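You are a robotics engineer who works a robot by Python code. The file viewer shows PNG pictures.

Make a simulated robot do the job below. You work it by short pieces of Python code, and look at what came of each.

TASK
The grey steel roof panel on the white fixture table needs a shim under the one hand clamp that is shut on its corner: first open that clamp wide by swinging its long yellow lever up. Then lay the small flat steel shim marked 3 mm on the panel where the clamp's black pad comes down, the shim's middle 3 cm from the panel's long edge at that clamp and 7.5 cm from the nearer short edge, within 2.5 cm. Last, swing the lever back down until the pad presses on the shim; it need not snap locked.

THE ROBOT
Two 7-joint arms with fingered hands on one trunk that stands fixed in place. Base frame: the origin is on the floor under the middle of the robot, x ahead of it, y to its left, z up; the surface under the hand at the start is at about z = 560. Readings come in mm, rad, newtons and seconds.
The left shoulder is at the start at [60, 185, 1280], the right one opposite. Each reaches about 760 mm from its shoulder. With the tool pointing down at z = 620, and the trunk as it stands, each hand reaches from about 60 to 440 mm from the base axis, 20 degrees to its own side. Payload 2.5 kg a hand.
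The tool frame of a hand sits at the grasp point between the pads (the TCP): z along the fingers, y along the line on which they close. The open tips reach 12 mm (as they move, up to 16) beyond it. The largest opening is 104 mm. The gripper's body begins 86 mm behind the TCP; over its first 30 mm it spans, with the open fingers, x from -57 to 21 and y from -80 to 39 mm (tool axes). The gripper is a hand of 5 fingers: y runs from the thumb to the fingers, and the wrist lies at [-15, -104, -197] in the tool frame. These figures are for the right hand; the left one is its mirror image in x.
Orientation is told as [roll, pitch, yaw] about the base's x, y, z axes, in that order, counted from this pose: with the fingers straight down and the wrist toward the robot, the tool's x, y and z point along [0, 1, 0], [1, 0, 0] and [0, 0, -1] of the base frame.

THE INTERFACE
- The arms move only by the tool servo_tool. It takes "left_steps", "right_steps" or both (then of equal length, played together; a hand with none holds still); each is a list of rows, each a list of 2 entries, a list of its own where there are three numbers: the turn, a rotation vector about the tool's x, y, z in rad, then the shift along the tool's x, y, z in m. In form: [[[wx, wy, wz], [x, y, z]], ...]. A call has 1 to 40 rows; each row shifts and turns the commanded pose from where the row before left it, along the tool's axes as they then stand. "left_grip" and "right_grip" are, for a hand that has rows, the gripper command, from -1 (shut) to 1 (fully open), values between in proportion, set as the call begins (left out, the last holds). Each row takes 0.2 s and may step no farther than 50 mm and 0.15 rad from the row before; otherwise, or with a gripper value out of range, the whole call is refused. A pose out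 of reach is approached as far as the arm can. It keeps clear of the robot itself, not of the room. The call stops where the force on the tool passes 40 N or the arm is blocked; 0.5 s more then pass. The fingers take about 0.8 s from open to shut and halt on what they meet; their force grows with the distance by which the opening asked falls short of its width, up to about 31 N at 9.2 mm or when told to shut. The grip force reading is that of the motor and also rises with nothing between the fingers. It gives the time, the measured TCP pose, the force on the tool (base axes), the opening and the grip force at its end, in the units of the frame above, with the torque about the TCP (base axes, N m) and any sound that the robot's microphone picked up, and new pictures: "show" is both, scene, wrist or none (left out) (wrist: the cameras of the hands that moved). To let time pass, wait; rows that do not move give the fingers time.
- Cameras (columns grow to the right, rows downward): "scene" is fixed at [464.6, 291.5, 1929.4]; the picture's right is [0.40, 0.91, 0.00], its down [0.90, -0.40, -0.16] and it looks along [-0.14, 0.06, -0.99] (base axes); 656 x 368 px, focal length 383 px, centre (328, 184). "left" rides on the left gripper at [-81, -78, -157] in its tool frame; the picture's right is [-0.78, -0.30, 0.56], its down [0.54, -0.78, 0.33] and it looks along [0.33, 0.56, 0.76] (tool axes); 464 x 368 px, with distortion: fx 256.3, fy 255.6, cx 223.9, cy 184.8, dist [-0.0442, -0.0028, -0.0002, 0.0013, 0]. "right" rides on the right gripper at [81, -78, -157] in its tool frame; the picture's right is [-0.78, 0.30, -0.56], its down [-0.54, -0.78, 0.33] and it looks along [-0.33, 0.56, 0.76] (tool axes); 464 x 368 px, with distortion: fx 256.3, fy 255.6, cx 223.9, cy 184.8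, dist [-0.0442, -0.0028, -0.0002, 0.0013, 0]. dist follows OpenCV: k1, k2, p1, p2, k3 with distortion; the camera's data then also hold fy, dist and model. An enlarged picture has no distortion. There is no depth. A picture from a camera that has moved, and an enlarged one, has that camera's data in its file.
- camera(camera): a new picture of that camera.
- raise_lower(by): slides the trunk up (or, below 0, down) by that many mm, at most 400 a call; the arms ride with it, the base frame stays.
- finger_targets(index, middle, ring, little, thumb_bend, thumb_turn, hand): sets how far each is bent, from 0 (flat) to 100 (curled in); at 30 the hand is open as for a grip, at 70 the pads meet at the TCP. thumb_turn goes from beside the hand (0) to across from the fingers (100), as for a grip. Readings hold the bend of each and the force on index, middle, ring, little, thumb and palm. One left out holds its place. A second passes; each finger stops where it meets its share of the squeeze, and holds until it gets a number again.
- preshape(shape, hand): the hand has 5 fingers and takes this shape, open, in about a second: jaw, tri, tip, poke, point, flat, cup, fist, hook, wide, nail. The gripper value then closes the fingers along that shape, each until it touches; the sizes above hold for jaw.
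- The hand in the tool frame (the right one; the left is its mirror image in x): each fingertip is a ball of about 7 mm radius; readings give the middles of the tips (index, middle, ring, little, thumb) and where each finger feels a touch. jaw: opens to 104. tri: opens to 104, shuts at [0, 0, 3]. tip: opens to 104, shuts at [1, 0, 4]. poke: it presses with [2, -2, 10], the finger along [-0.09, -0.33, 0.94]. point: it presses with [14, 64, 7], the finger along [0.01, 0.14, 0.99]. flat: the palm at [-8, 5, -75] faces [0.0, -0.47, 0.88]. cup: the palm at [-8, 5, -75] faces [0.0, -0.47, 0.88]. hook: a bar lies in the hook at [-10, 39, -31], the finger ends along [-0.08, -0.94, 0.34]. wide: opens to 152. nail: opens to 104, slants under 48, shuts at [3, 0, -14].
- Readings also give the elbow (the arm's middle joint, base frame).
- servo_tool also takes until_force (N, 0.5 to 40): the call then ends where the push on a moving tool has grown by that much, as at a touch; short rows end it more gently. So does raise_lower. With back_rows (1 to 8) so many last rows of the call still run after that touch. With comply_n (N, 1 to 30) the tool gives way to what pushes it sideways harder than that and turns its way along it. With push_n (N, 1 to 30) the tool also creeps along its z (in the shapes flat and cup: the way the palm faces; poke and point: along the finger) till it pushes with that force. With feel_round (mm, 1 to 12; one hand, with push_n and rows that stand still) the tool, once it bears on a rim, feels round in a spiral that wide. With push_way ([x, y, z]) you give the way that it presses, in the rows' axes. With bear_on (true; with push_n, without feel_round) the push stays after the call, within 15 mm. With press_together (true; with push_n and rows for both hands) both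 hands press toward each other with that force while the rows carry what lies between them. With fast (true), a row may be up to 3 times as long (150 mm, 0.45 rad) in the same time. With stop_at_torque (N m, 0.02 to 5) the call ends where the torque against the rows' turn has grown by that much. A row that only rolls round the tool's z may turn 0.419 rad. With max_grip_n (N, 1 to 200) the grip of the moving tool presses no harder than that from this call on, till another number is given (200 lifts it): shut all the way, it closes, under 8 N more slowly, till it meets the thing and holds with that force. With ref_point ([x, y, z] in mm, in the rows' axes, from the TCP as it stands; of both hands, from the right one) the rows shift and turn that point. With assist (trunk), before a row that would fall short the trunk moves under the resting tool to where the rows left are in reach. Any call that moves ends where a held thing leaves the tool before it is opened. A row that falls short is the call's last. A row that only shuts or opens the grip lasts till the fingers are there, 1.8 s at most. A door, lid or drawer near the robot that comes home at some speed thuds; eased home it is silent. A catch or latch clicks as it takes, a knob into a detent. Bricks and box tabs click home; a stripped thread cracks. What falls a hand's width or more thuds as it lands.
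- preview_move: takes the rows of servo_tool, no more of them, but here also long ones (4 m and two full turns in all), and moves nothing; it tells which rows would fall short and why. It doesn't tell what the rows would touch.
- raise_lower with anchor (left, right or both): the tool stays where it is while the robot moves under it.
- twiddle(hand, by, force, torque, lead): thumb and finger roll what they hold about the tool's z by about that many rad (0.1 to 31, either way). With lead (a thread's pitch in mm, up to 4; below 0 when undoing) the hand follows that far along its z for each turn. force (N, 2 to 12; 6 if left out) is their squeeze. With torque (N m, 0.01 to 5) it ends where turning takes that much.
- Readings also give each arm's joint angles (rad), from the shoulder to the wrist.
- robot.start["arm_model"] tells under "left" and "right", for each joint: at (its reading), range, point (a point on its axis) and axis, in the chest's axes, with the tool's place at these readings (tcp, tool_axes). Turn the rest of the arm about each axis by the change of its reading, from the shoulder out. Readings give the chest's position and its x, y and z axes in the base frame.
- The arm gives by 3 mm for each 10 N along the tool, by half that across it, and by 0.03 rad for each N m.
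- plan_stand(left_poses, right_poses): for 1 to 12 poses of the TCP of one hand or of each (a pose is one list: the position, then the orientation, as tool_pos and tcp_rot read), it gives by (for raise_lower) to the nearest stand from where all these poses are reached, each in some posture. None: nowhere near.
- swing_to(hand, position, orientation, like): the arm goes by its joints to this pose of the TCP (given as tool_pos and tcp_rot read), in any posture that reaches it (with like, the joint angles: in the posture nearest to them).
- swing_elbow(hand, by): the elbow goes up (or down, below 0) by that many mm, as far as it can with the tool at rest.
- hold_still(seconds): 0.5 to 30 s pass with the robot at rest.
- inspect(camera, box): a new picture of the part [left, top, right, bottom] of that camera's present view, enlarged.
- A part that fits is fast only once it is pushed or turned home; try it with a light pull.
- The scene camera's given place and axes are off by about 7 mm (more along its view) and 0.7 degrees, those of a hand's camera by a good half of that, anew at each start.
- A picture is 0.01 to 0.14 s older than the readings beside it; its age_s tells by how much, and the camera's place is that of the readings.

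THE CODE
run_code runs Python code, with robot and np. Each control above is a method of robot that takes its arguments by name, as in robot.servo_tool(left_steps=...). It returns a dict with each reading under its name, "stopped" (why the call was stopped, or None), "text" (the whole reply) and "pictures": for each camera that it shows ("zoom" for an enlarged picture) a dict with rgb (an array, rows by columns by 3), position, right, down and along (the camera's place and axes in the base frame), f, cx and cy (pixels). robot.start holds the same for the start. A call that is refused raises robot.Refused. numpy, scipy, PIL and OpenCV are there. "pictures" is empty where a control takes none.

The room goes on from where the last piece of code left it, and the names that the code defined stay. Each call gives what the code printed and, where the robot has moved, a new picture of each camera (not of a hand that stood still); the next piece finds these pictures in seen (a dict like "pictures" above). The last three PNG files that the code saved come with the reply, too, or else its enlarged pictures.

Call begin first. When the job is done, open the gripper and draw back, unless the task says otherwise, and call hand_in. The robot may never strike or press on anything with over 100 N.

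Request:
begin()

```text
The code runs in /workdir/runs/start0.
t: 0.0
left_tool_pos: [288.7, 364.0, 1190.2]
left_tcp_rot: [0.0, 0.0, 0.0]
left_wrist_force: [0.2, 0.5, 0.6]
left_torque: [0.01, 0.03, -0.01]
left_opening: 103.7
left_finger_force: 0.0
left_shape: jaw
left_bend: [30.0, 30.0, 30.0, 30.0, 30.0, 97.0]
left_finger forces: [0.1, 0.1, 0.0, 0.1, 0.0, 0.1]
left_fingertips: [[-6.6, 58.0, 3.3], [11.0, 59.0, 4.1], [28.2, 60.4, -0.1], [43.5, 56.9, -19.0], [0.2, -59.5, 1.5]]
left_joint angles: [-0.595, 1.15, 1.384, 2.293, 1.548, -1.745, 0.311]
left_elbow: [10.9, 438.9, 1201.4]
right_tool_pos: [529.4, 43.5, 1171.4]
right_tcp_rot: [0.0, 0.0, -0.002]
right_wrist_force: [-0.7, 0.5, 0.2]
right_torque: [-0.01, -0.01, -0.02]
right_opening: 104.0
right_finger_force: 0.2
right_shape: jaw
right_bend: [30.0, 30.0, 30.0, 30.0, 30.0, 97.0]
right_finger forces: [0.0, 0.1, 0.0, 0.0, 0.0, 0.0]
right_fingertips: [[6.4, 58.3, 3.4], [-12.2, 59.2, 3.8], [-27.7, 59.5, 0.0], [-43.3, 56.7, -18.8], [-0.3, -59.1, 2.3]]
right_joint angles: [1.862, 0.162, -1.648, 1.393, -1.895, 1.384, -1.864]
right_elbow: [319.2, -209.5, 1356.9]
trunk travel left (down, up): [-675.0, 265.0]
chest position: [-0.6, 0.4, 1279.4]
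chest axes: [[1.0, 0.0, 0.0], [0.0, 1.0, 0.0], [0.0, 0.0, 1.0]]
at 0 s; pictures: scene, right, left
```

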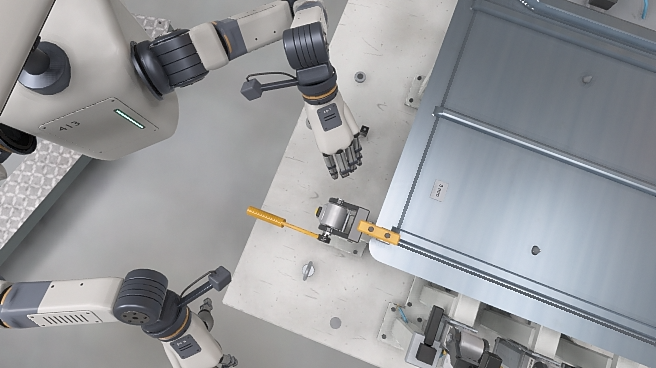

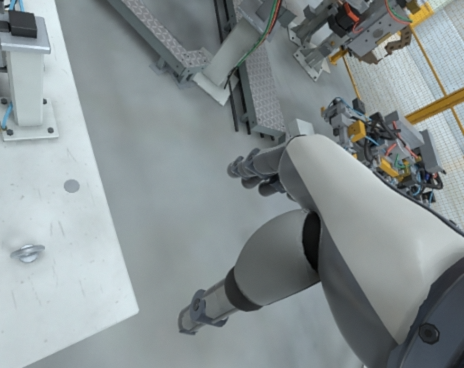

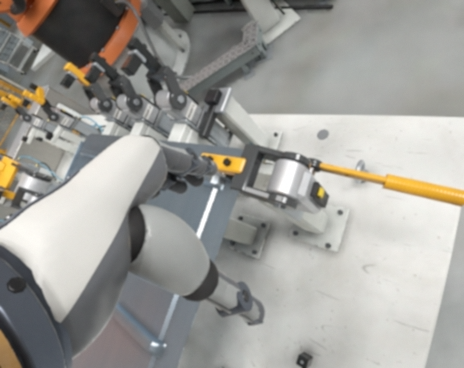

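```python
import json
print(robot.start.keys())
print(json.dumps(robot.start["arm_model"], default=str))
for k,v in robot.start["pictures"].items():
    print(k, {a:b for a,b in v.items() if a!='rgb'})
r=robot.inspect(camera="scene", box=[230,170,410,280])
print(r['text'])
r=robot.inspect(camera="scene", box=[400,160,480,220])
r=robot.inspect(camera="left", box=[190,120,350,250])
```

```text
dict_keys(['stopped', 'text', 't', 'left_tool_pos', 'left_tcp_rot', 'left_wrist_force', 'left_torque', 'left_opening', 'left_finger_force', 'left_shape', 'left_bend', 'left_finger forces', 'left_fingertips', 'left_joint angles', 'left_elbow', 'right_tool_pos', 'right_tcp_rot', 'right_wrist_force', 'right_torque', 'right_opening', 'right_finger_force', 'right_shape', 'right_bend', 'right_finger forces', 'right_fingertips', 'right_joint angles', 'right_elbow', 'trunk travel left (down, up)', 'chest position', 'chest axes', 'pictures', 'arm_model'])
{"left": {"at": [-0.59551, 1.14965, 1.38422, 2.29336, 1.54741, -1.74498, 0.31119], "range": [[-1.15192, 2.96706], [-0.40143, 2.56563], [-2.56563, 2.56563], [0.03491, 2.51327], [-2.86234, 2.86234], [-2.00713, 2.00713], [-3.00197, 3.00197]], "point": [[60.0, 126.2, 0.0], [60.0, 185.0, 0.0], [41.4, 258.9, -27.4], [11.2, 439.4, -78.6], [70.1, 433.3, -16.8], [183.9, 379.9, 107.5], [217.0, 379.9, 63.5]], "axis": [[0.0, -1.0, 0.0], [0.8279, 0.0, -0.5609], [0.2293, -0.9126, 0.3385], [0.7186, -0.0758, -0.6913], [-0.6441, 0.3021, -0.7027], [-0.2452, -0.9518, -0.1844], [-0.6019, 0.0004, 0.7986]], "slides": [false, false, false, false, false, false, false], "tcp": [288.4, 364.8, -89.8], "tool_axes": [[0.0008, 1.0, 0.0001], [1.0, -0.0008, 0.0001], [0.0001, 0.0001, -1.0]]}, "right": {"at": [1.86296, 0.16179, -1.64794, 1.39347, -1.89595, 1.38405, -1.86436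], "range": [[-1.15192, 2.96706], [-0.40143, 2.56563], [-2.56563, 2.56563], [0.03491, 2.51327], [-2.86234, 2.86234], [-2.00713, 2.00713], [-3.00197, 3.00197]], "point": [[60.0, -126.2, 0.0], [60.0, -185.0, 0.0], [136.6, -198.0, 23.0], [318.7, -208.8, 76.2], [365.0, -137.2, 83.8], [425.1, 29.0, 87.8], [458.2, 29.0, 43.9]], "axis": [[0.0, -1.0, 0.0], [0.288, 0.0, -0.9576], [0.9451, -0.1611, 0.2842], [-0.2752, 0.0761, 0.9584], [0.34, 0.9401, 0.023], [-0.7642, 0.2905, -0.5758], [0.6016, -0.0006, -0.7988]], "slides": [false, false, false, false, false, false, false], "tcp": [529.5, 43.9, -109.4], "tool_axes": [[0.0012, 1.0, 0.0002], [1.0, -0.0012, -0.0003], [-0.0003, 0.0002, -1.0]]}}
scene {'position': array([ 464.6,  291.5, 1929.4]), 'right': array([0.4043, 0.9146, 0.    ]), 'down': array([ 0.9031, -0.3993, -0.1581]), 'along': array([-0.1446,  0.0639, -0.9874]), 'f': 382.6, 'cx': 328.0, 'cy': 184.0, 'age_s': 0.041}
right {'position': array([ 451.1,  124.9, 1326.3]), 'right': array([ 0.2953, -0.7765,  0.5567]), 'down': array([-0.7775, -0.534 , -0.3323]), 'along': array([ 0.5552, -0.3347, -0.7614]), 'f': 256.3, 'cx': 223.9, 'cy': 184.8, 'fy': 255.6, 'dist': array([-0.0442, -0.0028, -0.0002,  0.0013,  0.    ]), 'model': 'radial', 'age_s': 0.038}
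left {'position': array([ 209.6,  281.9, 1346.8]), 'right': array([-0.2946, -0.7766, -0.5569]), 'down': array([-0.7767,  0.534 , -0.334 ]), 'along': array([ 0.5568,  0.3342, -0.7604]), 'f': 256.3, 'cx': 223.9, 'cy': 184.8, 'fy': 255.6, 'dist': array([-0.0442, -0.0028, -0.0002,  0.0013,  0.    ]), 'model': 'radial', 'age_s': 0.026}
3.35 times; it has an f, cx and cy of its own
at 0 s; pictures: 002_zoom.png, 003_zoom.png, 004_zoom.png
```

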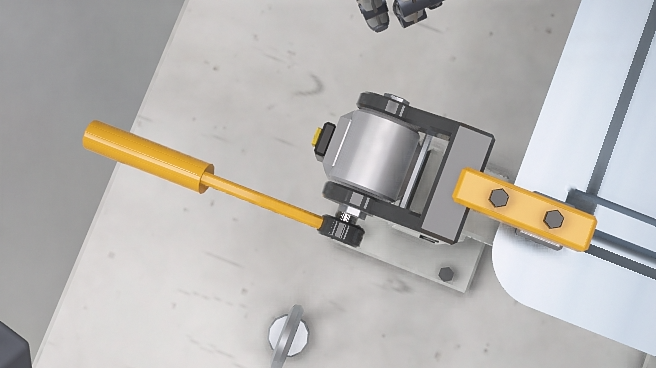

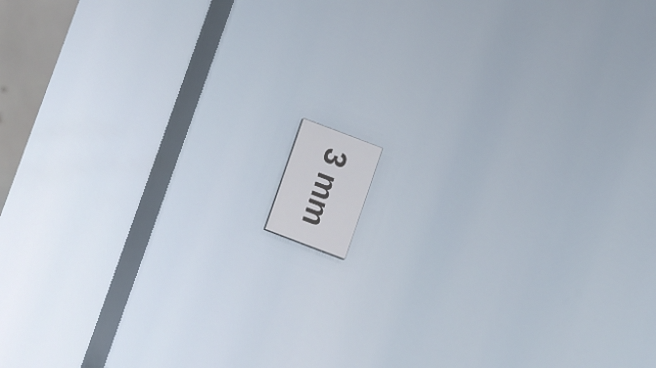

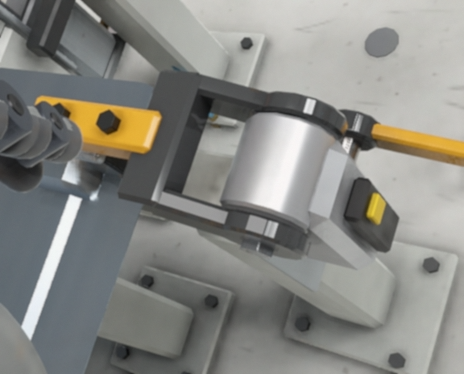

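```python
import cv2
from PIL import Image, ImageDraw
from scipy.spatial.transform import Rotation as Rot
np.set_printoptions(precision=3, suppress=True, linewidth=160)
def ray(p,u,v):
    if 'dist' in p and p.get('dist') is not None:
        K=np.array([[p['f'],0,p['cx']],[0,p.get('fy',p['f']),p['cy']],[0,0,1]])
        xy=cv2.undistortPoints(np.array([[[u,v]]],float),K,np.array(p['dist'],float))[0,0]
    else:
        xy=[(u-p['cx'])/p['f'],(v-p['cy'])/p.get('fy',p['f'])]
    d=np.array(p['right'])*xy[0]+np.array(p['down'])*xy[1]+np.array(p['along'])
    return np.array(p['position'],float), d/np.linalg.norm(d)
def tri(*obs):
    A=np.zeros((3,3));b=np.zeros(3);rs=[]
    for p,u,v in obs:
        o,d=ray(p,u,v);M=np.eye(3)-np.outer(d,d);A+=M;b+=M@o;rs.append((o,M))
    X=np.linalg.solve(A,b)
    return X,[round(float(np.linalg.norm(M@(X-o))),1) for o,M in rs]
def onz(p,u,v,z):
    o,d=ray(p,u,v);return o+d*(z-o[2])/d[2]
def proj(p,X):
    d=np.array(X,float)-p['position']
    c=np.array([d@p['right'],d@p['down'],d@p['along']])
    if 'dist' in p and p.get('dist') is not None:
        K=np.array([[p['f'],0,p['cx']],[0,p.get('fy',p['f']),p['cy']],[0,0,1]])
        return cv2.projectPoints(c[None],np.zeros(3),np.zeros(3),K,np.array(p['dist'],float))[0][0,0]
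    return np.array([p['cx']+p['f']*c[0]/c[2],p['cy']+p.get('fy',p['f'])*c[1]/c[2]])
def zoom(cam,box):
    r=robot.inspect(camera=cam,box=box);return r['pictures']['zoom']
S1=zoom("scene",[230,170,410,280])
L1=zoom("left",[190,120,350,250])
L2=zoom("left",[304,120,464,250])
S0=robot.start['pictures']['scene'];L0=robot.start['pictures']['left'];R0=robot.start['pictures']['right']
print('bolt1',tri((S1,499,197),(L1,108,121)))
print('bolt2',tri((S1,553,219),(L1,60,111)))
print('lever hub',tri((S1,342,231),(L1,358,125)))
print('handle start',tri((S1,207,177),(L0,385,182)))
print('eye',tri((S0,309,270),(L0,361,171),(R0,28,253)))
print('disc',tri((S0,335,323),(L0,323,134),(R0,72,186)))
print('table corner',tri((S0,222,303),(R0,138,312)))
print('yellow switch',tri((S1,317,137),(L1,376,207)))
```

```text
bolt1 (array([ 470.705,  397.988, 1038.047]), [0.1, 0.1])
bolt2 (array([ 499.681,  425.152, 1037.918]), [0.5, 0.5])
lever hub (array([445.976, 288.204, 921.47 ]), [0.6, 0.6])
handle start (array([362.621, 210.097, 894.234]), [3.6, 3.6])
eye (array([512.023, 200.016, 624.281]), [1.6, 3.0, 4.4])
disc (array([707.364, 213.907, 585.347]), [5.9, 5.6, 4.6])
table corner (array([ 500.412, -161.664,  406.984]), [7.2, 7.2])
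yellow switch (array([374.579, 301.401, 963.17 ]), [1.4, 1.4])
at 0 s; pictures: 005_zoom.png, 006_zoom.png, 007_zoom.png
```

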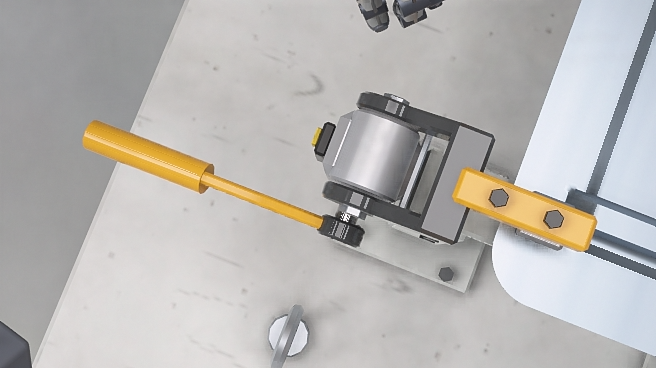

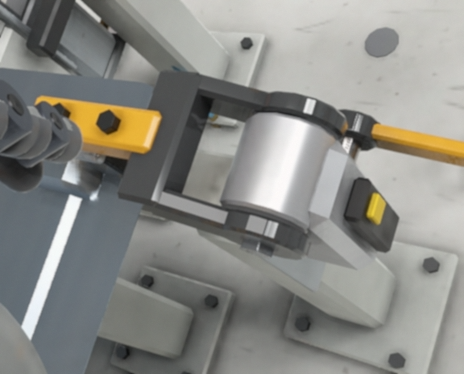

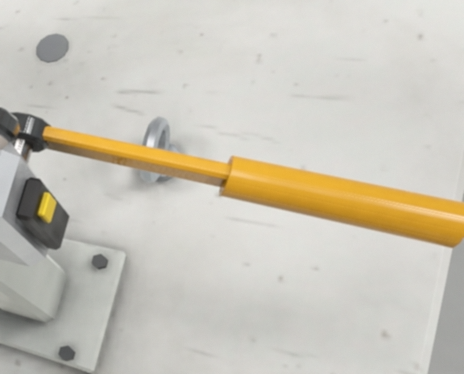

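```python
from scipy.optimize import least_squares
RB=np.array([[0,1,0],[1,0,0],[0,0,-1]],float).T
def R_of(rpy): return Rot.from_euler('xyz',rpy).as_matrix()@RB
def rpy_of(R): return Rot.from_matrix(R@RB.T).as_euler('xyz')
last=dict(robot.start)
def upd(r):
    global last
    for k,v in r.items():
        last[k]=v
    return r
def pose(h): return np.array(last[h+'_tool_pos'],float), R_of(last[h+'_tcp_rot'])
def rows_between(p0,R0_,p1,R1,step=30,ang=0.12,nmin=1):
    rv=Rot.from_matrix(R0_.T@R1).as_rotvec()
    n=max(nmin,int(np.ceil(np.linalg.norm(p1-p0)/step)),int(np.ceil(np.linalg.norm(rv)/ang)))
    ps=[(p0+(p1-p0)*i/n, R0_@Rot.from_rotvec(rv*i/n).as_matrix()) for i in range(1,n+1)]
    return ps
def rows_of(p,R,ps):
    rows=[]
    for p1,R1 in ps:
        rows.append([Rot.from_matrix(R.T@R1).as_rotvec().tolist(),(R.T@(p1-p)/1000).tolist()])
        p,R=p1,R1
    return rows
def brief(r,h):
    print('stopped',r.get('stopped'),'| pos',r[h+'_tool_pos'],'rot',r[h+'_tcp_rot'],'F',r[h+'_wrist_force'],'T',r[h+'_torque'],'open',r[h+'_opening'],'gf',r[h+'_finger_force'])
def goto(h,p1=None,R1=None,step=30,ang=0.12,quiet=False,**kw):
    p,R=pose(h)
    p1=p if p1 is None else np.array(p1,float)
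    R1=R if R1 is None else R1
    rows=rows_of(p,R,rows_between(p,R,p1,R1,step,ang))
    for i in range(0,len(rows),40):
        r=upd(robot.servo_tool(**{h+'_steps':rows[i:i+40]},**kw))
        if r['stopped']: break
    if not quiet: brief(r,h)
    return r
def preview(h,p1,R1):
    p,R=pose(h)
    rows=rows_of(p,R,rows_between(p,R,np.array(p1,float),R1,45,0.14))
    return robot.preview_move(**{h+'_steps':rows})['text']
AM=robot.start['arm_model']
def fk(h,q,chest=None):
    m=AM[h]; chest=np.array(last['chest position']) if chest is None else np.array(chest,float)
    R=np.eye(3);t=np.zeros(3);pts=[]
    for i in range(7):
        a=np.array(m['axis'][i]);a=a/np.linalg.norm(a);c=np.array(m['point'][i])
        pts.append(R@c+t+chest)
        Ri=Rot.from_rotvec(a*(q[i]-m['at'][i])).as_matrix()
        t=R@(c-Ri@c)+t;R=R@Ri
    return R@np.array(m['tcp'])+t+chest, R@np.array(m['tool_axes']).T, np.array(pts)
def ik(h,p,R,q0,chest=None,w=0.5):
    rg=np.array(AM[h]['range']);lo=rg[:,0]+0.03;hi=rg[:,1]-0.03
    def f(q):
        pp,RR,_=fk(h,q,chest)
        return np.r_[pp-p,200*Rot.from_matrix(RR.T@R).as_rotvec(),w*(q-q0)]
    s=least_squares(f,np.clip(q0,lo+1e-3,hi-1e-3),bounds=(lo,hi),max_nfev=60)
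    return s.x,np.linalg.norm(s.fun[:6])
for h in('left','right'):
    print(fk(h,last[h+'_joint angles']))
print(preview('right',[480,0,1171],R_of([0,0,1.6])))
print(preview('right',[529,43,1171],R_of([0,0,1.9])))
```

```text
(array([ 287.847,  365.116, 1189.709]), array([[ 0.001,  1.   ,  0.   ],
       [ 1.   , -0.001, -0.   ],
       [-0.   ,  0.   , -1.   ]]), array([[  59.4  ,  126.6  , 1279.4  ],
       [  59.4  ,  185.4  , 1279.4  ],
       [  40.828,  259.312, 1252.012],
       [  10.693,  439.832, 1200.846],
       [  69.576,  433.732, 1262.663],
       [ 183.339,  380.332, 1386.996],
       [ 216.443,  380.3  , 1342.998]]))
(array([ 528.794,   44.216, 1169.503]), array([[ 0.002,  1.   , -0.002],
       [ 1.   , -0.002,  0.001],
       [ 0.001, -0.002, -1.   ]]), array([[  59.4  , -125.8  , 1279.4  ],
       [  59.4  , -184.6  , 1279.4  ],
       [ 136.019, -197.617, 1302.326],
       [ 318.169, -208.457, 1355.349],
       [ 364.524, -136.889, 1362.915],
       [ 424.738,   29.271, 1366.881],
       [ 457.759,   29.272, 1322.921]]))
right hand would fall short: row 8, 9, 10, 11, 12 (row 8: joint 7 at its end (1 is at the shoulder); short by 5.0 mm and 0.122 rad; another posture of the arm reaches the last pose; with assist the robot looks for a place from which the rows are in reach)
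right fingertips at the last pose, as now bent (base frame): [[472.0, 58.0, 1168.0], [489.0, 60.0, 1167.0], [506.0, 60.0, 1171.0], [521.0, 59.0, 1190.0], [482.0, -59.0, 1169.0]]
right hand would fall short: row 7, 8, 9, 10, 11, 12, 13, 14 (row 7: joint 7 at its end (1 is at the shoulder); short by 0.0 mm and 0.07 rad; no clear posture reaches the last pose from here; it does with the tool turned by [0.087, -0.244, 0.0] rad about the base axes; with assist the robot looks for a place from which the rows are in reach)
right fingertips at the last pose, as now bent (base frame): [[505.0, 97.0, 1168.0], [521.0, 103.0, 1167.0], [537.0, 109.0, 1171.0], [552.0, 112.0, 1190.0], [549.0, -12.0, 1169.0]]
at 0 s; pictures: scene
```

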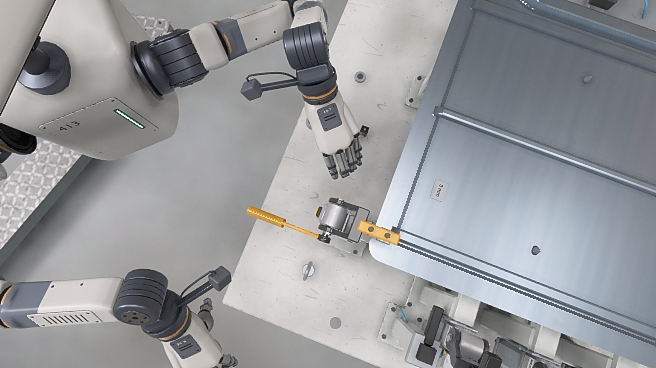

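```python
import time
P=np.array([446,288,921.]);a=np.radians(43.2)
U=np.array([np.cos(a),np.sin(a),0]);W=np.array([np.sin(a),-np.cos(a),0]);Z=np.array([0,0,1.])
def lev(th):
    # th: elevation of lever above horizontal (-U); returns radial, tangential
    return -U*np.cos(th)+Z*np.sin(th), U*np.sin(th)+Z*np.cos(th)
def grip_pose(th,beta,r=180,sg=1,tilt=0):
    er,et=lev(th)
    z=-er*np.cos(beta)-W*np.sin(beta); y=sg*et
    R=np.c_[np.cross(y,z),y,z]@Rot.from_rotvec([tilt,0,0]).as_matrix()
    return P+er*r,R
rng=np.random.default_rng(0)
def margin(h,q):
    rg=np.array(AM[h]['range']);return np.minimum(q-rg[:,0],rg[:,1]-q).min()
t0=time.time()
ths=np.radians(np.arange(-15,126,20))
for cz in (1280,1130):
  for beta in (45,70,90):
    best=[]
    for k in range(5):
        rg=np.array(AM['right']['range']);q=rng.uniform(rg[:,0],rg[:,1])*0.6;q[0]=0.6;q[1]=0.6;q[3]=1.5
        errs=[];qs=[]
        for th in ths:
            p,R=grip_pose(th,np.radians(beta))
            q,e=ik('right',p,R,q,chest=[0,0,cz]);errs.append(e);qs.append(q)
            if e>5:break
        best.append((-len([e for e in errs if e<5]),-min(margin('right',x) for x in qs),qs))
    best.sort(key=lambda b:b[:2])
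    b=best[0];print(cz,beta,b[0],round(b[1],2),b[2][0],b[2][-1],round(time.time()-t0))
```

```text
1280 45 0 -0.12 [ 0.503 -0.187 -1.742  0.151 -2.693 -1.749 -2.884] [ 0.503 -0.187 -1.742  0.151 -2.693 -1.749 -2.884] 2
1280 70 0 -0.12 [ 0.67  -0.2   -2.18   0.151 -2.524 -1.8   -2.706] [ 0.67  -0.2   -2.18   0.151 -2.524 -1.8   -2.706] 3
1280 90 0 -0.12 [ 0.703 -0.218 -1.286  0.151 -0.481  1.85   0.632] [ 0.703 -0.218 -1.286  0.151 -0.481  1.85   0.632] 4
1130 45 -6 -0.03 [ 0.508 -0.084 -1.129  0.605 -0.075  1.645  0.467] [ 1.795 -0.371 -1.571  0.5    2.301 -0.977  0.446] 11
1130 70 0 -0.05 [ 0.748 -0.286 -1.047  0.151 -0.35   1.96   0.727] [ 0.748 -0.286 -1.047  0.151 -0.35   1.96   0.727] 13
1130 90 0 -0.03 [ 0.882 -0.267 -1.549  0.219 -0.006  1.977  0.853] [ 0.882 -0.267 -1.549  0.219 -0.006  1.977  0.853] 14
at 0 s; pictures: none, as the robot has not moved
```

```python
R1=R_of([0.35,0,0.0]);R1=Rot.from_euler('z',0.0).as_matrix()@Rot.from_euler('x',0.3).as_matrix()@R_of([0,0,0.8])
print(preview('right',[490,60,1130],R1))
q,e=ik('right',np.array([490,60,1130.]),R1,np.array(last['right_joint angles']));print(q,e)
```

```text
every row is in reach
right fingertips at the last pose, as now bent (base frame): [[526.0, 105.0, 1140.0], [539.0, 95.0, 1136.0], [552.0, 82.0, 1136.0], [561.0, 65.0, 1151.0], [449.0, 20.0, 1115.0]]
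[ 1.556  0.543 -1.502  1.681 -1.735  0.762 -2.667] 0.0032445874322182336
at 0 s; pictures: scene
```

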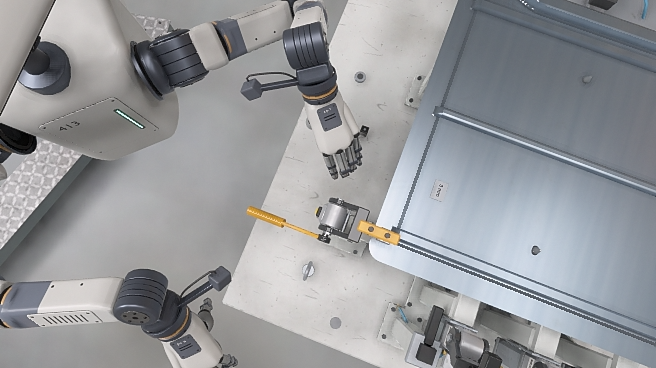

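```python
r=goto('right',[490,60,1130],R1)
print(r['text'])
```

```text
stopped None | pos [489.9, 59.7, 1129.8] rot [0.214, -0.218, 0.78] F [0.4, -0.3, -0.1] T [0.0, 0.0, 0.0] open 104.0 gf 0.0
t: 2.1
left_tool_pos: [288.7, 364.0, 1190.2]
left_tcp_rot: [0.0, 0.0, 0.0]
left_wrist_force: [-0.2, 0.4, 0.4]
left_torque: [0.0, 0.01, 0.01]
left_opening: 103.7
left_finger_force: 0.1
left_shape: jaw
left_bend: [30.0, 30.0, 30.0, 30.0, 30.0, 97.0]
left_finger forces: [0.1, 0.1, 0.0, 0.0, 0.0, 0.1]
left_fingertips: [[-6.6, 58.0, 3.3], [11.0, 59.0, 4.1], [28.2, 60.4, -0.1], [43.5, 56.9, -19.0], [0.2, -59.5, 1.5]]
left_joint angles: [-0.595, 1.15, 1.384, 2.293, 1.548, -1.745, 0.311]
left_elbow: [10.9, 438.9, 1201.4]
right_tool_pos: [489.9, 59.7, 1129.8]
right_tcp_rot: [0.214, -0.218, 0.78]
right_wrist_force: [0.4, -0.3, -0.1]
right_torque: [0.0, 0.0, 0.0]
right_opening: 104.0
right_finger_force: 0.0
right_shape: jaw
right_bend: [30.0, 30.0, 30.0, 30.0, 30.0, 97.0]
right_finger forces: [0.1, 0.0, 0.1, 0.0, 0.1, 0.1]
right_fingertips: [[6.4, 58.3, 3.4], [-12.2, 59.2, 3.8], [-27.7, 59.5, 0.0], [-43.3, 56.7, -18.8], [-0.3, -59.1, 2.3]]
right_joint angles: [1.587, 0.545, -1.55, 1.686, -1.719, 0.724, -2.658]
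right_elbow: [302.2, -309.3, 1285.4]
right joints allow a turn about the tool's z of: [2.618, -0.175]
trunk travel left (down, up): [-675.0, 265.0]
chest position: [-0.6, 0.4, 1279.4]
chest axes: [[1.0, 0.0, 0.0], [0.0, 1.0, 0.0], [0.0, 0.0, 1.0]]
at 2 s; pictures: scene, right
```

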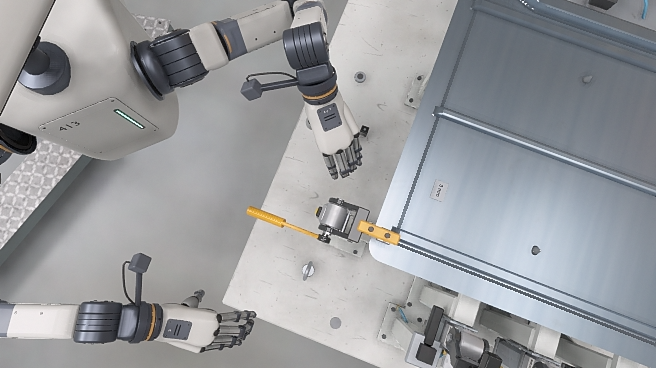

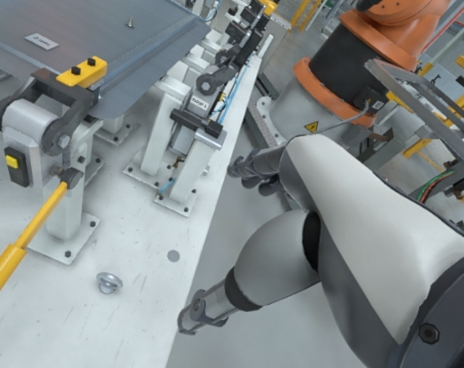

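```python
Rv1=seen['right']
Ra=zoom('right',[0,20,150,140])
Rb=zoom('right',[0,110,150,230])
Rc=zoom('right',[0,190,150,310])
```

```text
at 2 s; pictures: 015_zoom.png, 016_zoom.png, 017_zoom.png
```

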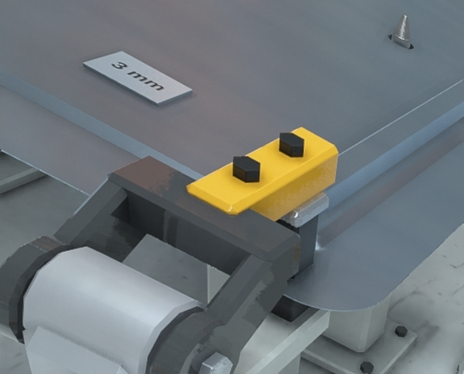

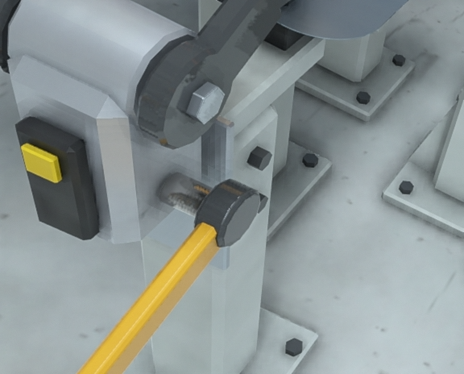

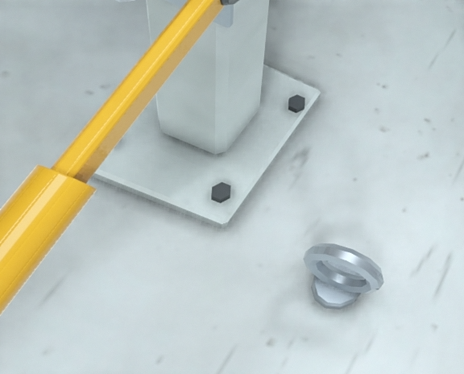

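```python
S2=zoom("scene",[400,160,480,220])
print('bolt1',tri((S1,499,197),(L1,108,121),(Ra,246,165)))
print('bolt2',tri((S1,553,219),(L1,60,111),(Ra,291,141)))
print('hub ctr',tri((S1,342,231),(L1,358,128),(Rb,229,213)))
print('hub outer face',tri((S1,338,242),(Rb,239,219)))
print('arm hex',tri((S1,345,212),(Rb,207,104)))
print('handle start',tri((S1,207,177),(L2,228,177),(Rc,67,184)))
print('switch',tri((S1,317,137),(L1,376,207),(Rb,40,162)))
for s,r_ in (((303,119),(83,62)),((382,148),(123,51)),((344,259),(192,90)),((264,229),(158,103))):
    print('shim',tri((S2,*s),(Ra,*r_)))
print('eye',tri((S1,287,336),(Rc,336,290)))
print('base bolt',tri((S1,446,274),(Rc,296,102),(Rb,294,346)))
print('pin',tri((S0,536,250),(Ra,402,42)))
for z in (860,880,900): print(z,onz(S1,88,135,z))
```

```text
bolt1 (array([ 469.962,  398.109, 1035.968]), [0.8, 1.9, 2.6])
bolt2 (array([ 498.429,  425.277, 1036.524]), [1.3, 2.0, 3.0])
hub ctr (array([445.262, 288.42 , 915.739]), [0.7, 1.8, 2.4])
hub outer face (array([449.66 , 283.197, 913.656]), [2.8, 2.8])
arm hex (array([435.003, 296.629, 987.68 ]), [0.5, 0.5])
handle start (array([362.683, 206.994, 882.705]), [2.2, 5.7, 3.6])
switch (array([374.345, 300.756, 954.89 ]), [0.8, 4.2, 3.5])
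shim (array([422.576, 613.536, 958.391]), [1.2, 1.2])
shim (array([447.281, 638.429, 958.062]), [1.0, 1.0])
shim (array([482.224, 603.217, 957.612]), [1.5, 1.5])
shim (array([457.806, 578.034, 958.288]), [1.1, 1.1])
eye (array([512.426, 193.182, 566.053]), [3.1, 3.1])
base bolt (array([521.157, 368.91 , 591.401]), [2.2, 1.4, 0.8])
pin (array([685.628, 764.889, 954.312]), [1.0, 1.0])
860 [286.088 126.262 860.   ]
880 [289.427 129.352 880.   ]
900 [292.766 132.442 900.   ]
at 2 s; pictures: 018_zoom.png
```

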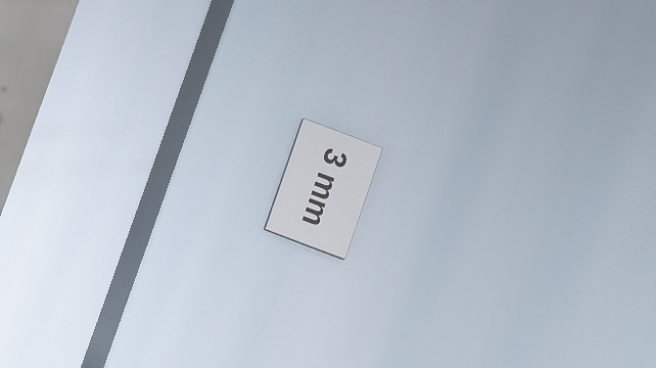

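```python
P=np.array([445.3,288.4,916.]);a=np.radians(44.5)
U=np.array([np.cos(a),np.sin(a),0]);W=np.array([np.sin(a),-np.cos(a),0])
def skew(a): return np.array([[0,-a[2],a[1]],[a[2],0,-a[0]],[-a[1],a[0],0]])
MD={}
for h in AM:
    m=AM[h];ax=np.array(m['axis']);ax/=np.linalg.norm(ax,axis=1)[:,None]
    K=[skew(x) for x in ax]
    MD[h]=dict(ax=ax,pt=np.array(m['point']),at=np.array(m['at']),K=K,K2=[k@k for k in K],tcp=np.array(m['tcp']),R=np.array(m['tool_axes']).T,rg=np.array(m['range']))
I3=np.eye(3)
def fkj(h,q,cz):
    m=MD[h];R=I3;t=np.array([0,0,cz],float);pts=np.zeros((7,3));axs=np.zeros((7,3));d=q-m['at'];s=np.sin(d);c=1-np.cos(d)
    for i in range(7):
        pts[i]=R@m['pt'][i]+t;axs[i]=R@m['ax'][i]
        R=R@(I3+s[i]*m['K'][i]+c[i]*m['K2'][i]);t=pts[i]-R@m['pt'][i]
    p=R@m['tcp']+t
    return p,R@m['R'],pts,axs
def ik2(h,p,R,q,cz,it=25,mg=0.08,cen=0.05):
    rg=MD[h]['rg'];lo=rg[:,0]+mg;hi=rg[:,1]-mg;mid=rg.mean(1);half=(rg[:,1]-rg[:,0])/2;q=np.clip(q,lo,hi)
    for k in range(it):
        pp,RR,pts,axs=fkj(h,q,cz)
        e=np.r_[p-pp,200*cv2.Rodrigues(R@RR.T)[0][:,0]]
        if np.linalg.norm(e)<0.5 and k>3:break
        J=np.r_[np.cross(axs,pp-pts).T,200*axs.T]
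        Ji=J.T@np.linalg.inv(J@J.T+100*np.eye(6))
        g=-((q-mid)/half)**5*cen*4
        dq=Ji@e+(np.eye(7)-Ji@J)@g*(k<it-4)
        n=np.abs(dq).max()
        if n>0.4:dq*=0.4/n
        q=np.clip(q+dq,lo,hi)
    pp,RR,pts,axs=fkj(h,q,cz)
    return q,np.linalg.norm(np.r_[p-pp,200*cv2.Rodrigues(R@RR.T)[0][:,0]]),pts
def gp(th,beta,gam,r=195):
    er,et=lev(th)
    y=np.cos(gam)*et+np.sin(gam)*W
    n=np.cos(gam)*(-W)+np.sin(gam)*et
    z=-er*np.cos(beta)+n*np.sin(beta)
    return P+er*r,np.c_[np.cross(y,z),y,z]
def bodyok(pts,cz):
    el,wr=pts[3],pts[5]
    for s in np.linspace(0,1,4):
        x=el+(wr-el)*s
        if x[0]<170 and abs(x[1])<190 and np.hypot(max(x[0],0)/170,x[1]/190)<1 and x[2]<cz+50: return False
    return True
ths=np.radians([-16,5,25,45,65,85,100,115])
def arc(h,beta,gam,cz,tries=4):
    best=None
    for k in range(tries):
        q=np.array([0.6,0.6,0,1.5,0,0,0.]);q[2]=rng.uniform(-1.5,1.5);q[4:]=rng.uniform(-1.8,1.8,3)
        qs=[]
        for th in ths:
            p,R=gp(th,beta,gam)
            q1,e,pts=ik2(h,p,R,q,cz,it=30 if not qs else 14)
            if e>3 or not bodyok(pts,cz) or (qs and np.abs(q1-q).max()>1.0):break
            q=q1;qs.append(q)
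        sc=(len(qs),min([margin(h,x) for x in qs]+[9]))
        if best is None or sc>best[0]:best=(sc,qs)
    return best
t0=time.time();res=[]
for h in('right','left'):
  for cz in (1000,1130,1260):
    for gam in range(-135,181,45):
      for beta in (-90,-60,-30,0,30,60,90):
        if time.time()-t0>100:break
        b=arc(h,np.radians(beta),np.radians(gam),cz,3)
        res.append((b[0],h,cz,gam,beta,b[1]))
res.sort(key=lambda x:x[0],reverse=True)
print(time.time()-t0,len(res))
for x in res[:40]:print(x[0][0],round(x[0][1],2),x[1:5],x[5][0],x[5][-1])
```

```text
10.002763986587524 336
6 0.21 ('right', 1000, -90, -60) [ 0.342 -0.136 -0.824  1.001 -0.48   1.56  -1.569] [ 2.553 -0.188 -2.238  1.146  0.742  0.61   0.628]
6 0.11 ('left', 1260, 45, -90) [-0.531  0.936 -0.432  1.773  0.193  0.58   0.011] [-1.04   2.039  0.021  1.422  0.989  1.314  2.07 ]
6 0.08 ('right', 1130, 0, 30) [ 0.456  0.02  -1.397  0.76   0.298  1.586  0.14 ] [ 1.565 -0.321 -0.89   0.928  1.275 -1.229  0.521]
5 0.45 ('right', 1000, 0, 60) [ 0.552  0.065 -0.932  1.179 -0.299  1.388  0.95 ] [ 2.111  0.19  -1.851  1.423  0.437  0.409  2.556]
5 0.35 ('right', 1000, -135, -90) [ 0.817 -0.039 -0.944  0.929 -0.827  1.654 -1.891] [ 1.522 -0.04  -1.109  0.972 -0.362  1.274 -0.086]
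5 0.34 ('right', 1000, -135, -60) [ 0.473  0.222 -0.842  1.568 -0.958  1.122 -1.377] [ 1.744 -0.06  -1.078  0.96  -0.686  1.333  0.517]
5 0.31 ('right', 1130, -135, -60) [ 0.296 -0.083 -0.475  1.005 -1.323  1.554 -1.739] [ 1.236 -0.089 -0.822  1.214 -1.203  1.39   0.53 ]
5 0.29 ('right', 1130, -90, -30) [ 0.149  0.003 -0.808  1.003 -0.564  1.346 -1.363] [ 2.406 -0.003 -2.162  1.683  0.814  0.297  0.327]
5 0.28 ('right', 1130, -45, 30) [ 0.244  0.309 -0.941  1.516 -0.61   0.89   0.192] [ 2.088 -0.119 -1.984  1.031 -0.027  0.899  2.222]
5 0.17 ('right', 1000, 0, 30) [ 0.418  0.265 -1.194  1.54   0.23   1.022  0.19 ] [ 1.501 -0.158 -0.682  1.513  1.072 -1.303  0.724]
5 0.16 ('left', 1260, 90, -90) [-0.421  0.623 -0.256  2.297  0.325 -0.978 -0.287] [ 0.696  0.855 -0.325  1.127  2.127 -1.848 -0.193]
5 0.14 ('right', 1000, -90, -30) [ 0.386  0.326 -1.2    1.678 -0.055  0.782 -1.46 ] [ 1.897  0.04  -1.142  1.394  1.878 -0.95  -1.202]
5 0.12 ('left', 1260, 180, 90) [-0.694  0.807 -0.275  1.986  0.645 -0.112  2.561] [-0.416  1.36   0.192  1.754  2.699 -1.218  2.675]
5 0.1 ('right', 1000, -45, 0) [ 0.102  0.257 -0.948  1.836 -0.25   0.662 -0.428] [ 1.864 -0.131 -0.944  1.236  1.519 -1.226 -0.2  ]
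4 0.45 ('right', 1130, -45, 60) [ 0.979  0.39  -1.645  1.447 -0.137  0.844  0.439] [ 1.819  0.051 -1.895  1.164  0.071  1.026  1.956]
4 0.44 ('right', 1260, -45, 60) [ 0.677  0.097 -1.464  0.735 -0.369  1.238  0.268] [ 1.417  0.039 -1.758  1.066 -0.288  1.002  1.883]
4 0.36 ('right', 1000, -45, 60) [ 1.469  0.47  -1.853  1.775  0.322  0.679  0.391] [ 2.142 -0.038 -2.01   0.963  0.366  1.242  2.082]
4 0.3 ('right', 1260, 180, -60) [ 0.301  0.222 -0.928  1.316 -1.641  0.852 -1.719] [ 1.189 -0.098 -1.144  1.07  -1.348  1.67  -0.353]
4 0.29 ('right', 1130, -90, 30) [ 0.747  0.541 -1.569  2.04   0.226 -0.165 -0.889] [ 1.779 -0.049 -1.392  1.277  2.147 -1.239 -1.098]
4 0.28 ('right', 1000, -45, 30) [ 0.578  0.508 -1.153  1.969 -0.353  0.447  0.313] [ 2.463  0.176 -2.079  1.557  0.451  0.609  1.756]
4 0.25 ('right', 1130, -90, 0) [ 0.161  0.379 -1.069  1.682 -0.521  0.545 -0.879] [ 2.554 -0.027 -2.295  1.857  1.019  0.401  0.275]
4 0.24 ('right', 1260, 180, -30) [ 0.072  0.297 -1.029  1.528 -1.944  0.267 -1.205] [ 1.107 -0.119 -1.071  1.489 -1.827  1.728  0.324]
4 0.17 ('right', 1130, -135, 0) [ 0.048  0.373 -1.044  2.014  0.594 -0.348 -2.746] [ 1.403 -0.188 -0.93   1.543  1.439 -1.709 -1.673]
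4 0.16 ('right', 1130, 180, -30) [ 0.244  0.442 -1.126  2.055 -2.699  0.568 -0.181] [ 1.519 -0.143 -1.03   1.377 -1.466  1.768  0.435]
4 0.16 ('right', 1130, 180, -60) [ 0.092 -0.042 -0.45   1.812 -2.147  1.445 -1.377] [ 1.417 -0.164 -0.949  1.043 -1.248  1.846 -0.151]
4 0.14 ('right', 1000, 180, -30) [ 0.739  0.459 -1.257  2.372  0.439 -0.916 -2.788] [ 1.966 -0.214 -1.029  0.968  1.995 -1.857 -2.808]
4 0.14 ('right', 1000, 180, -60) [ 1.326  0.565 -1.574  2.064 -1.488  0.496 -0.647] [ 1.988 -0.214 -1.395  0.635 -0.552  1.871 -0.293]
4 0.13 ('left', 1260, -135, 90) [ 1.256  0.861 -2.235  2.307 -2.696  1.275  1.017] [ 1.595  1.252 -1.761  1.721 -0.801  1.545 -0.345]
4 0.12 ('right', 1000, -90, 30) [ 0.564  0.37  -0.995  2.329 -2.3    0.797  1.721] [ 1.896 -0.281 -0.882  0.848 -1.233  1.693  2.09 ]
4 0.1 ('right', 1000, -135, 0) [ 0.127  0.205 -0.923  2.38  -2.704  0.896  0.655] [ 1.884 -0.213 -0.902  1.171 -1.348  1.721  1.407]
4 0.09 ('right', 1000, -90, 0) [ 0.553  0.538 -1.305  2.141  0.178  0.075 -1.232] [ 1.789  0.103 -1.043  1.6    1.808 -1.129 -0.995]
4 0.08 ('left', 1260, 135, -90) [ 0.782  0.594 -1.365  1.891  0.692 -1.771  0.456] [ 1.294  0.741 -1.337  1.21   2.075 -1.924 -0.283]
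3 0.35 ('right', 1000, -45, 90) [ 1.191  0.173 -1.256  1.304 -0.606  1.287  1.458] [ 1.585 -0.049 -1.353  0.889 -0.268  1.502  2.199]
3 0.35 ('right', 1130, -45, 90) [ 1.023  0.09  -1.412  1.008 -0.614  1.359  1.108] [ 1.348 -0.055 -1.471  0.852 -0.363  1.496  1.957]
3 0.34 ('right', 1130, -90, 60) [ 0.883  0.375 -1.363  2.029 -2.105  0.792  2.01 ] [ 1.483 -0.057 -1.214  1.38  -1.263  1.45   2.212]
3 0.32 ('right', 1000, -90, 60) [ 1.632  0.39  -1.587  2.137 -1.762  0.583  2.391] [ 2.006 -0.083 -1.412  1.108 -0.702  1.462  2.091]
3 0.31 ('right', 1260, 180, -90) [ 0.728  0.045 -1.233  0.856 -1.363  1.176 -2.081] [ 1.11  -0.096 -1.347  0.792 -1.114  1.67  -1.276]
3 0.29 ('left', 1130, 0, -90) [-0.093  0.992 -0.879  1.49   0.399  1.507 -0.051] [-0.339  1.403 -0.774  2.22   1.062  1.345  0.074]
3 0.28 ('right', 1000, 180, -90) [ 1.434  0.335 -1.542  1.59  -0.864  1.021 -1.488] [ 1.774 -0.02  -1.514  0.962 -0.425  1.728 -0.955]
3 0.28 ('right', 1130, 180, -90) [ 0.835  0.211 -1.14   1.388 -1.423  1.269 -1.613] [ 1.315 -0.019 -1.239  1.046 -0.957  1.73  -0.966]
at 2 s; pictures: none, as the robot has not moved
```

```python
thd=np.arange(-16,130,12.);
def arc2(h,beta,g0,g1,cz,r=200,q0=None,thd=thd):
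    q=np.array([0.6,0.25,-1.2,1.4,-0.2,1.0,0.4]) if q0 is None else q0
    qs=[]
    for t in thd:
        g=g0+(g1-g0)*np.clip((t+16)/116,0,1)
        p,R=gp(np.radians(t),np.radians(beta),np.radians(g),r)
        q1,e,pts=ik2(h,p,R,q,cz,it=30 if not qs else 14)
        if e>3 or not bodyok(pts,cz) or (qs and np.abs(q1-q).max()>1.0):break
        q=q1;qs.append(q)
    return qs
res=[]
for cz in (1000,1060,1130,1200,1280):
  for beta in (20,35,50,65,80):
    for g0 in (-45,-25,0):
      for g1 in (20,40,55,70):
        qs=arc2('right',beta,g0,g1,cz)
        if qs:res.append((len(qs),round(min(margin('right',x) for x in qs),2),cz,beta,g0,g1,qs))
res.sort(key=lambda x:x[:2],reverse=True)
for x in res[:45]:print(thd[x[0]-1],x[1:6],x[6][0],x[6][-1])
```

```text
104.0 (np.float64(0.22), 1200, 80, -45, 40) [ 0.919  0.117 -1.565  0.918 -0.455  1.257  0.743] [ 1.295 -0.184 -1.285  1.199  0.726 -0.647  2.012]
104.0 (np.float64(0.21), 1130, 80, -45, 40) [ 1.043  0.24  -1.555  1.226 -0.425  1.126  0.913] [ 1.497 -0.189 -1.275  1.183  0.907 -0.71   2.017]
104.0 (np.float64(0.2), 1060, 80, -45, 40) [ 1.182  0.308 -1.536  1.416 -0.376  1.044  1.06 ] [ 1.745 -0.202 -1.326  1.083  1.186 -0.707  1.981]
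104.0 (np.float64(0.18), 1130, 80, -25, 40) [ 0.908 -0.01  -1.47   0.665 -0.271  1.621  0.764] [ 1.403 -0.224 -1.143  1.183  0.83  -0.789  1.92 ]
104.0 (np.float64(0.16), 1000, 80, -45, 40) [ 1.309  0.339 -1.509  1.514 -0.323  1.003  1.177] [ 1.989 -0.237 -1.449  0.915  1.574 -0.666  1.85 ]
104.0 (np.float64(0.16), 1060, 80, -25, 40) [ 0.996  0.148 -1.432  1.048 -0.227  1.418  0.922] [ 1.628 -0.242 -1.145  1.083  1.04  -0.819  1.901]
104.0 (np.float64(0.15), 1200, 65, -45, 40) [ 0.769  0.256 -1.457  1.123 -0.442  1.078  0.536] [ 1.589 -0.252 -1.487  1.042  1.145 -0.726  1.833]
104.0 (np.float64(0.15), 1280, 65, -45, 40) [ 0.684 -0.029 -1.444  0.474 -0.446  1.383  0.288] [ 1.389 -0.256 -1.529  1.022  0.949 -0.631  1.867]
104.0 (np.float64(0.13), 1000, 80, -25, 40) [ 1.087  0.216 -1.397  1.236 -0.182  1.304  1.038] [ 1.843 -0.273 -1.181  0.915  1.295 -0.815  1.819]
104.0 (np.float64(0.13), 1130, 65, -45, 40) [ 0.883  0.371 -1.459  1.42  -0.427  0.929  0.705] [ 1.81  -0.273 -1.521  0.962  1.432 -0.749  1.754]
104.0 (np.float64(0.12), 1200, 65, -25, 40) [ 0.739 -0.2   -1.364  0.151 -0.319  1.801  0.401] [ 1.479 -0.27  -1.322  1.042  1.009 -0.824  1.758]
104.0 (np.float64(0.1), 1130, 65, -25, 40) [ 0.764  0.17  -1.375  0.977 -0.25   1.377  0.605] [ 1.651 -0.3   -1.261  0.962  1.17  -0.903  1.696]
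104.0 (np.float64(0.08), 1000, 80, 0, 40) [ 0.917 -0.053 -1.328  0.767 -0.004  1.733  0.981] [ 1.75  -0.32  -0.999  0.915  1.119 -0.913  1.771]
92.0 (np.float64(0.35), 1060, 65, -45, 40) [ 1.024  0.439 -1.452  1.621 -0.396  0.821  0.865] [ 2.053 -0.046 -1.694  1.296  1.516 -0.45   1.913]
92.0 (np.float64(0.33), 1060, 65, -25, 40) [ 0.843  0.292 -1.344  1.298 -0.22   1.186  0.746] [ 1.744 -0.074 -1.283  1.312  1.15  -0.785  1.846]
92.0 (np.float64(0.33), 1200, 80, -45, 20) [ 0.919  0.117 -1.565  0.918 -0.455  1.257  0.743] [ 1.627 -0.073 -1.915  1.089  0.544  0.318  2.662]
92.0 (np.float64(0.32), 1130, 80, -25, 20) [ 0.908 -0.01  -1.47   0.665 -0.271  1.621  0.764] [ 1.877 -0.079 -2.014  1.155  0.798  0.318  2.675]
92.0 (np.float64(0.31), 1000, 65, -25, 40) [ 0.929  0.352 -1.311  1.481 -0.188  1.058  0.861] [ 1.978 -0.095 -1.366  1.156  1.465 -0.741  1.746]
92.0 (np.float64(0.29), 1200, 50, -45, 40) [ 0.58   0.312 -1.325  1.208 -0.407  1.     0.27 ] [ 1.617 -0.113 -1.487  1.324  1.044 -0.792  1.783]
92.0 (np.float64(0.29), 1280, 50, -45, 40) [ 0.544  0.041 -1.313  0.576 -0.403  1.325  0.048] [ 1.375 -0.113 -1.496  1.32   0.8   -0.746  1.793]
92.0 (np.float64(0.28), 1130, 50, -45, 40) [ 0.673  0.432 -1.335  1.524 -0.402  0.816  0.433] [ 1.871 -0.126 -1.54   1.244  1.354 -0.765  1.719]
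92.0 (np.float64(0.25), 1130, 80, -45, 20) [ 1.043  0.24  -1.555  1.226 -0.425  1.126  0.913] [ 1.863 -0.086 -2.007  1.119  0.71   0.355  2.75 ]
92.0 (np.float64(0.24), 1280, 65, -45, 20) [ 0.684 -0.029 -1.444  0.474 -0.446  1.383  0.288] [ 1.642 -0.166 -2.099  1.026  0.461  0.275  2.679]
92.0 (np.float64(0.23), 1060, 50, -45, 40) [ 0.807  0.508 -1.342  1.751 -0.385  0.666  0.595] [ 2.115 -0.167 -1.628  1.078  1.759 -0.747  1.535]
92.0 (np.float64(0.23), 1200, 50, -25, 40) [ 0.575  0.027 -1.284  0.599 -0.245  1.538  0.255] [ 1.376 -0.172 -1.199  1.335  0.814 -1.015  1.633]
92.0 (np.float64(0.22), 1000, 65, -45, 55) [ 1.165  0.472 -1.442  1.735 -0.348  0.753  0.991] [ 1.857 -0.185 -1.149  1.256  0.967 -1.07   2.056]
92.0 (np.float64(0.22), 1130, 50, -25, 40) [ 0.587  0.252 -1.264  1.146 -0.226  1.229  0.4  ] [ 1.605 -0.184 -1.193  1.257  1.022 -1.042  1.631]
92.0 (np.float64(0.22), 1200, 65, -45, 20) [ 0.769  0.256 -1.457  1.123 -0.442  1.078  0.536] [ 1.92  -0.185 -2.199  1.097  0.666  0.334  2.758]
92.0 (np.float64(0.21), 1060, 65, -45, 55) [ 1.024  0.439 -1.452  1.621 -0.396  0.821  0.865] [ 1.598 -0.193 -1.094  1.406  0.714 -1.134  2.06 ]
92.0 (np.float64(0.19), 1060, 50, -25, 40) [ 0.649  0.365 -1.239  1.463 -0.204  1.02   0.526] [ 1.848 -0.21  -1.214  1.092  1.279 -1.037  1.564]
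92.0 (np.float64(0.19), 1060, 65, 0, 40) [ 0.724 -0.002 -1.289  0.766 -0.032  1.672  0.743] [ 1.476 -0.214 -0.924  1.331  0.838 -1.067  1.69 ]
92.0 (np.float64(0.19), 1130, 65, -45, 55) [ 0.883  0.371 -1.459  1.42  -0.427  0.929  0.705] [ 1.302 -0.209 -1.068  1.506  0.469 -1.145  1.997]
92.0 (np.float64(0.19), 1200, 65, -45, 55) [ 0.769  0.256 -1.457  1.123 -0.442  1.078  0.536] [ 1.028 -0.216 -1.06   1.534  0.271 -1.076  1.903]
92.0 (np.float64(0.19), 1280, 65, -45, 55) [ 0.684 -0.029 -1.444  0.474 -0.446  1.383  0.288] [ 0.779 -0.211 -1.06   1.48   0.104 -0.908  1.818]
92.0 (np.float64(0.17), 1000, 65, 0, 40) [ 0.761  0.126 -1.257  1.112  0.006  1.439  0.817] [ 1.688 -0.232 -0.912  1.176  1.006 -1.07   1.666]
92.0 (np.float64(0.17), 1000, 80, -45, 55) [ 1.309  0.339 -1.509  1.514 -0.323  1.003  1.177] [ 1.486 -0.235 -0.926  1.45   0.521 -1.07   2.126]
92.0 (np.float64(0.15), 1060, 50, 0, 20) [ 0.55   0.126 -1.204  1.054 -0.009  1.434  0.566] [ 1.826 -0.255 -1.165  0.819  1.665 -0.994  0.969]
92.0 (np.float64(0.15), 1060, 80, -45, 55) [ 1.182  0.308 -1.536  1.416 -0.376  1.044  1.06 ] [ 1.235 -0.25  -0.923  1.548  0.347 -1.057  2.058]
92.0 (np.float64(0.15), 1130, 50, 0, 20) [ 0.587 -0.158 -1.238  0.349 -0.029  1.857  0.489] [ 1.675 -0.174 -1.275  1.02   1.573 -0.862  1.054]
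92.0 (np.float64(0.15), 1130, 65, -25, 20) [ 0.764  0.17  -1.375  0.977 -0.25   1.377  0.605] [ 2.167 -0.238 -2.325  1.101  0.863  0.431  2.853]
92.0 (np.float64(0.14), 1060, 50, -45, 55) [ 0.807  0.508 -1.342  1.751 -0.385  0.666  0.595] [ 1.855 -0.265 -1.193  1.16   1.035 -1.206  1.871]
92.0 (np.float64(0.14), 1060, 80, -25, 20) [ 0.996  0.148 -1.432  1.048 -0.227  1.418  0.922] [ 2.106 -0.129 -2.132  1.101  0.886  0.422  2.863]
92.0 (np.float64(0.14), 1130, 50, -45, 55) [ 0.673  0.432 -1.335  1.524 -0.402  0.816  0.433] [ 1.56  -0.266 -1.143  1.319  0.74  -1.264  1.887]
92.0 (np.float64(0.14), 1130, 80, -45, 55) [ 1.043  0.24  -1.555  1.226 -0.425  1.126  0.913] [ 0.957 -0.258 -0.925  1.596  0.184 -0.971  1.949]
92.0 (np.float64(0.14), 1200, 35, -45, 20) [ 0.39   0.286 -1.184  1.189 -0.358  1.028 -0.027] [ 1.84  -0.259 -1.69   0.937  1.877 -0.75   0.899]
at 2 s; pictures: none, as the robot has not moved
```

```python
Rl=R_of([0,-0.3,-0.2])
print(preview('left',[230,560,1330],Rl))
q,e,pts=ik2('left',np.array([230,560,1330.]),Rl,np.array(last['left_joint angles']),1280);print(q,e,pts)
for uv in ((222,303),(345,0),(372,368)): print(onz(S0,*uv,560))
```

```text
every row is in reach
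left fingertips at the last pose, as now bent (base frame): [[284.0, 544.0, 1344.0], [288.0, 560.0, 1344.0], [292.0, 577.0, 1348.0], [286.0, 593.0, 1365.0], [175.0, 572.0, 1311.0]]
[-0.326  1.487  1.789  1.111  1.448 -1.927 -0.655] 55.664367950355846 [[  60.     126.2   1280.   ]
 [  60.     185.    1280.   ]
 [  57.802  265.697 1273.59 ]
 [  54.875  455.649 1278.449]
 [  60.439  515.724 1339.159]
 [  75.047  606.871 1489.928]
 [ 123.884  603.265 1464.756]]
[ 496.675 -122.905  560.   ]
[-378.279  737.119  560.   ]
[897.549 261.947 560.   ]
at 2 s; pictures: scene
```

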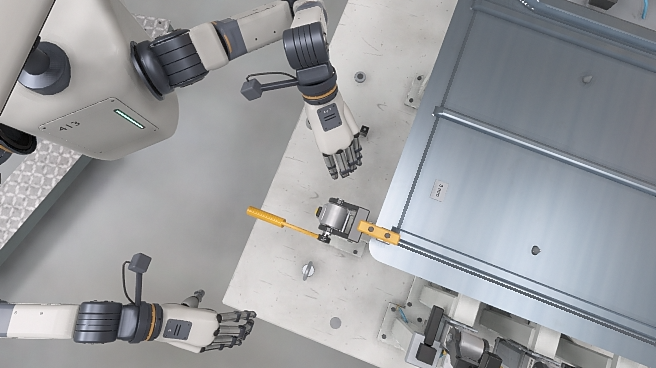

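```python
r=goto('left',[250,540,1320],Rl)
print(r['left_joint angles'],r['left_elbow'],r['chest position'])
```

```text
stopped None | pos [249.5, 538.9, 1319.7] rot [-0.001, -0.302, -0.2] F [-0.3, -0.2, 0.7] T [0.02, 0.03, 0.02] open 103.7 gf 0.0
[-0.377, 1.403, 1.714, 1.286, 1.571, -2.007, -0.541] [47.5, 455.9, 1253.6] [-0.6, 0.4, 1279.4]
at 4 s; pictures: scene, left
```

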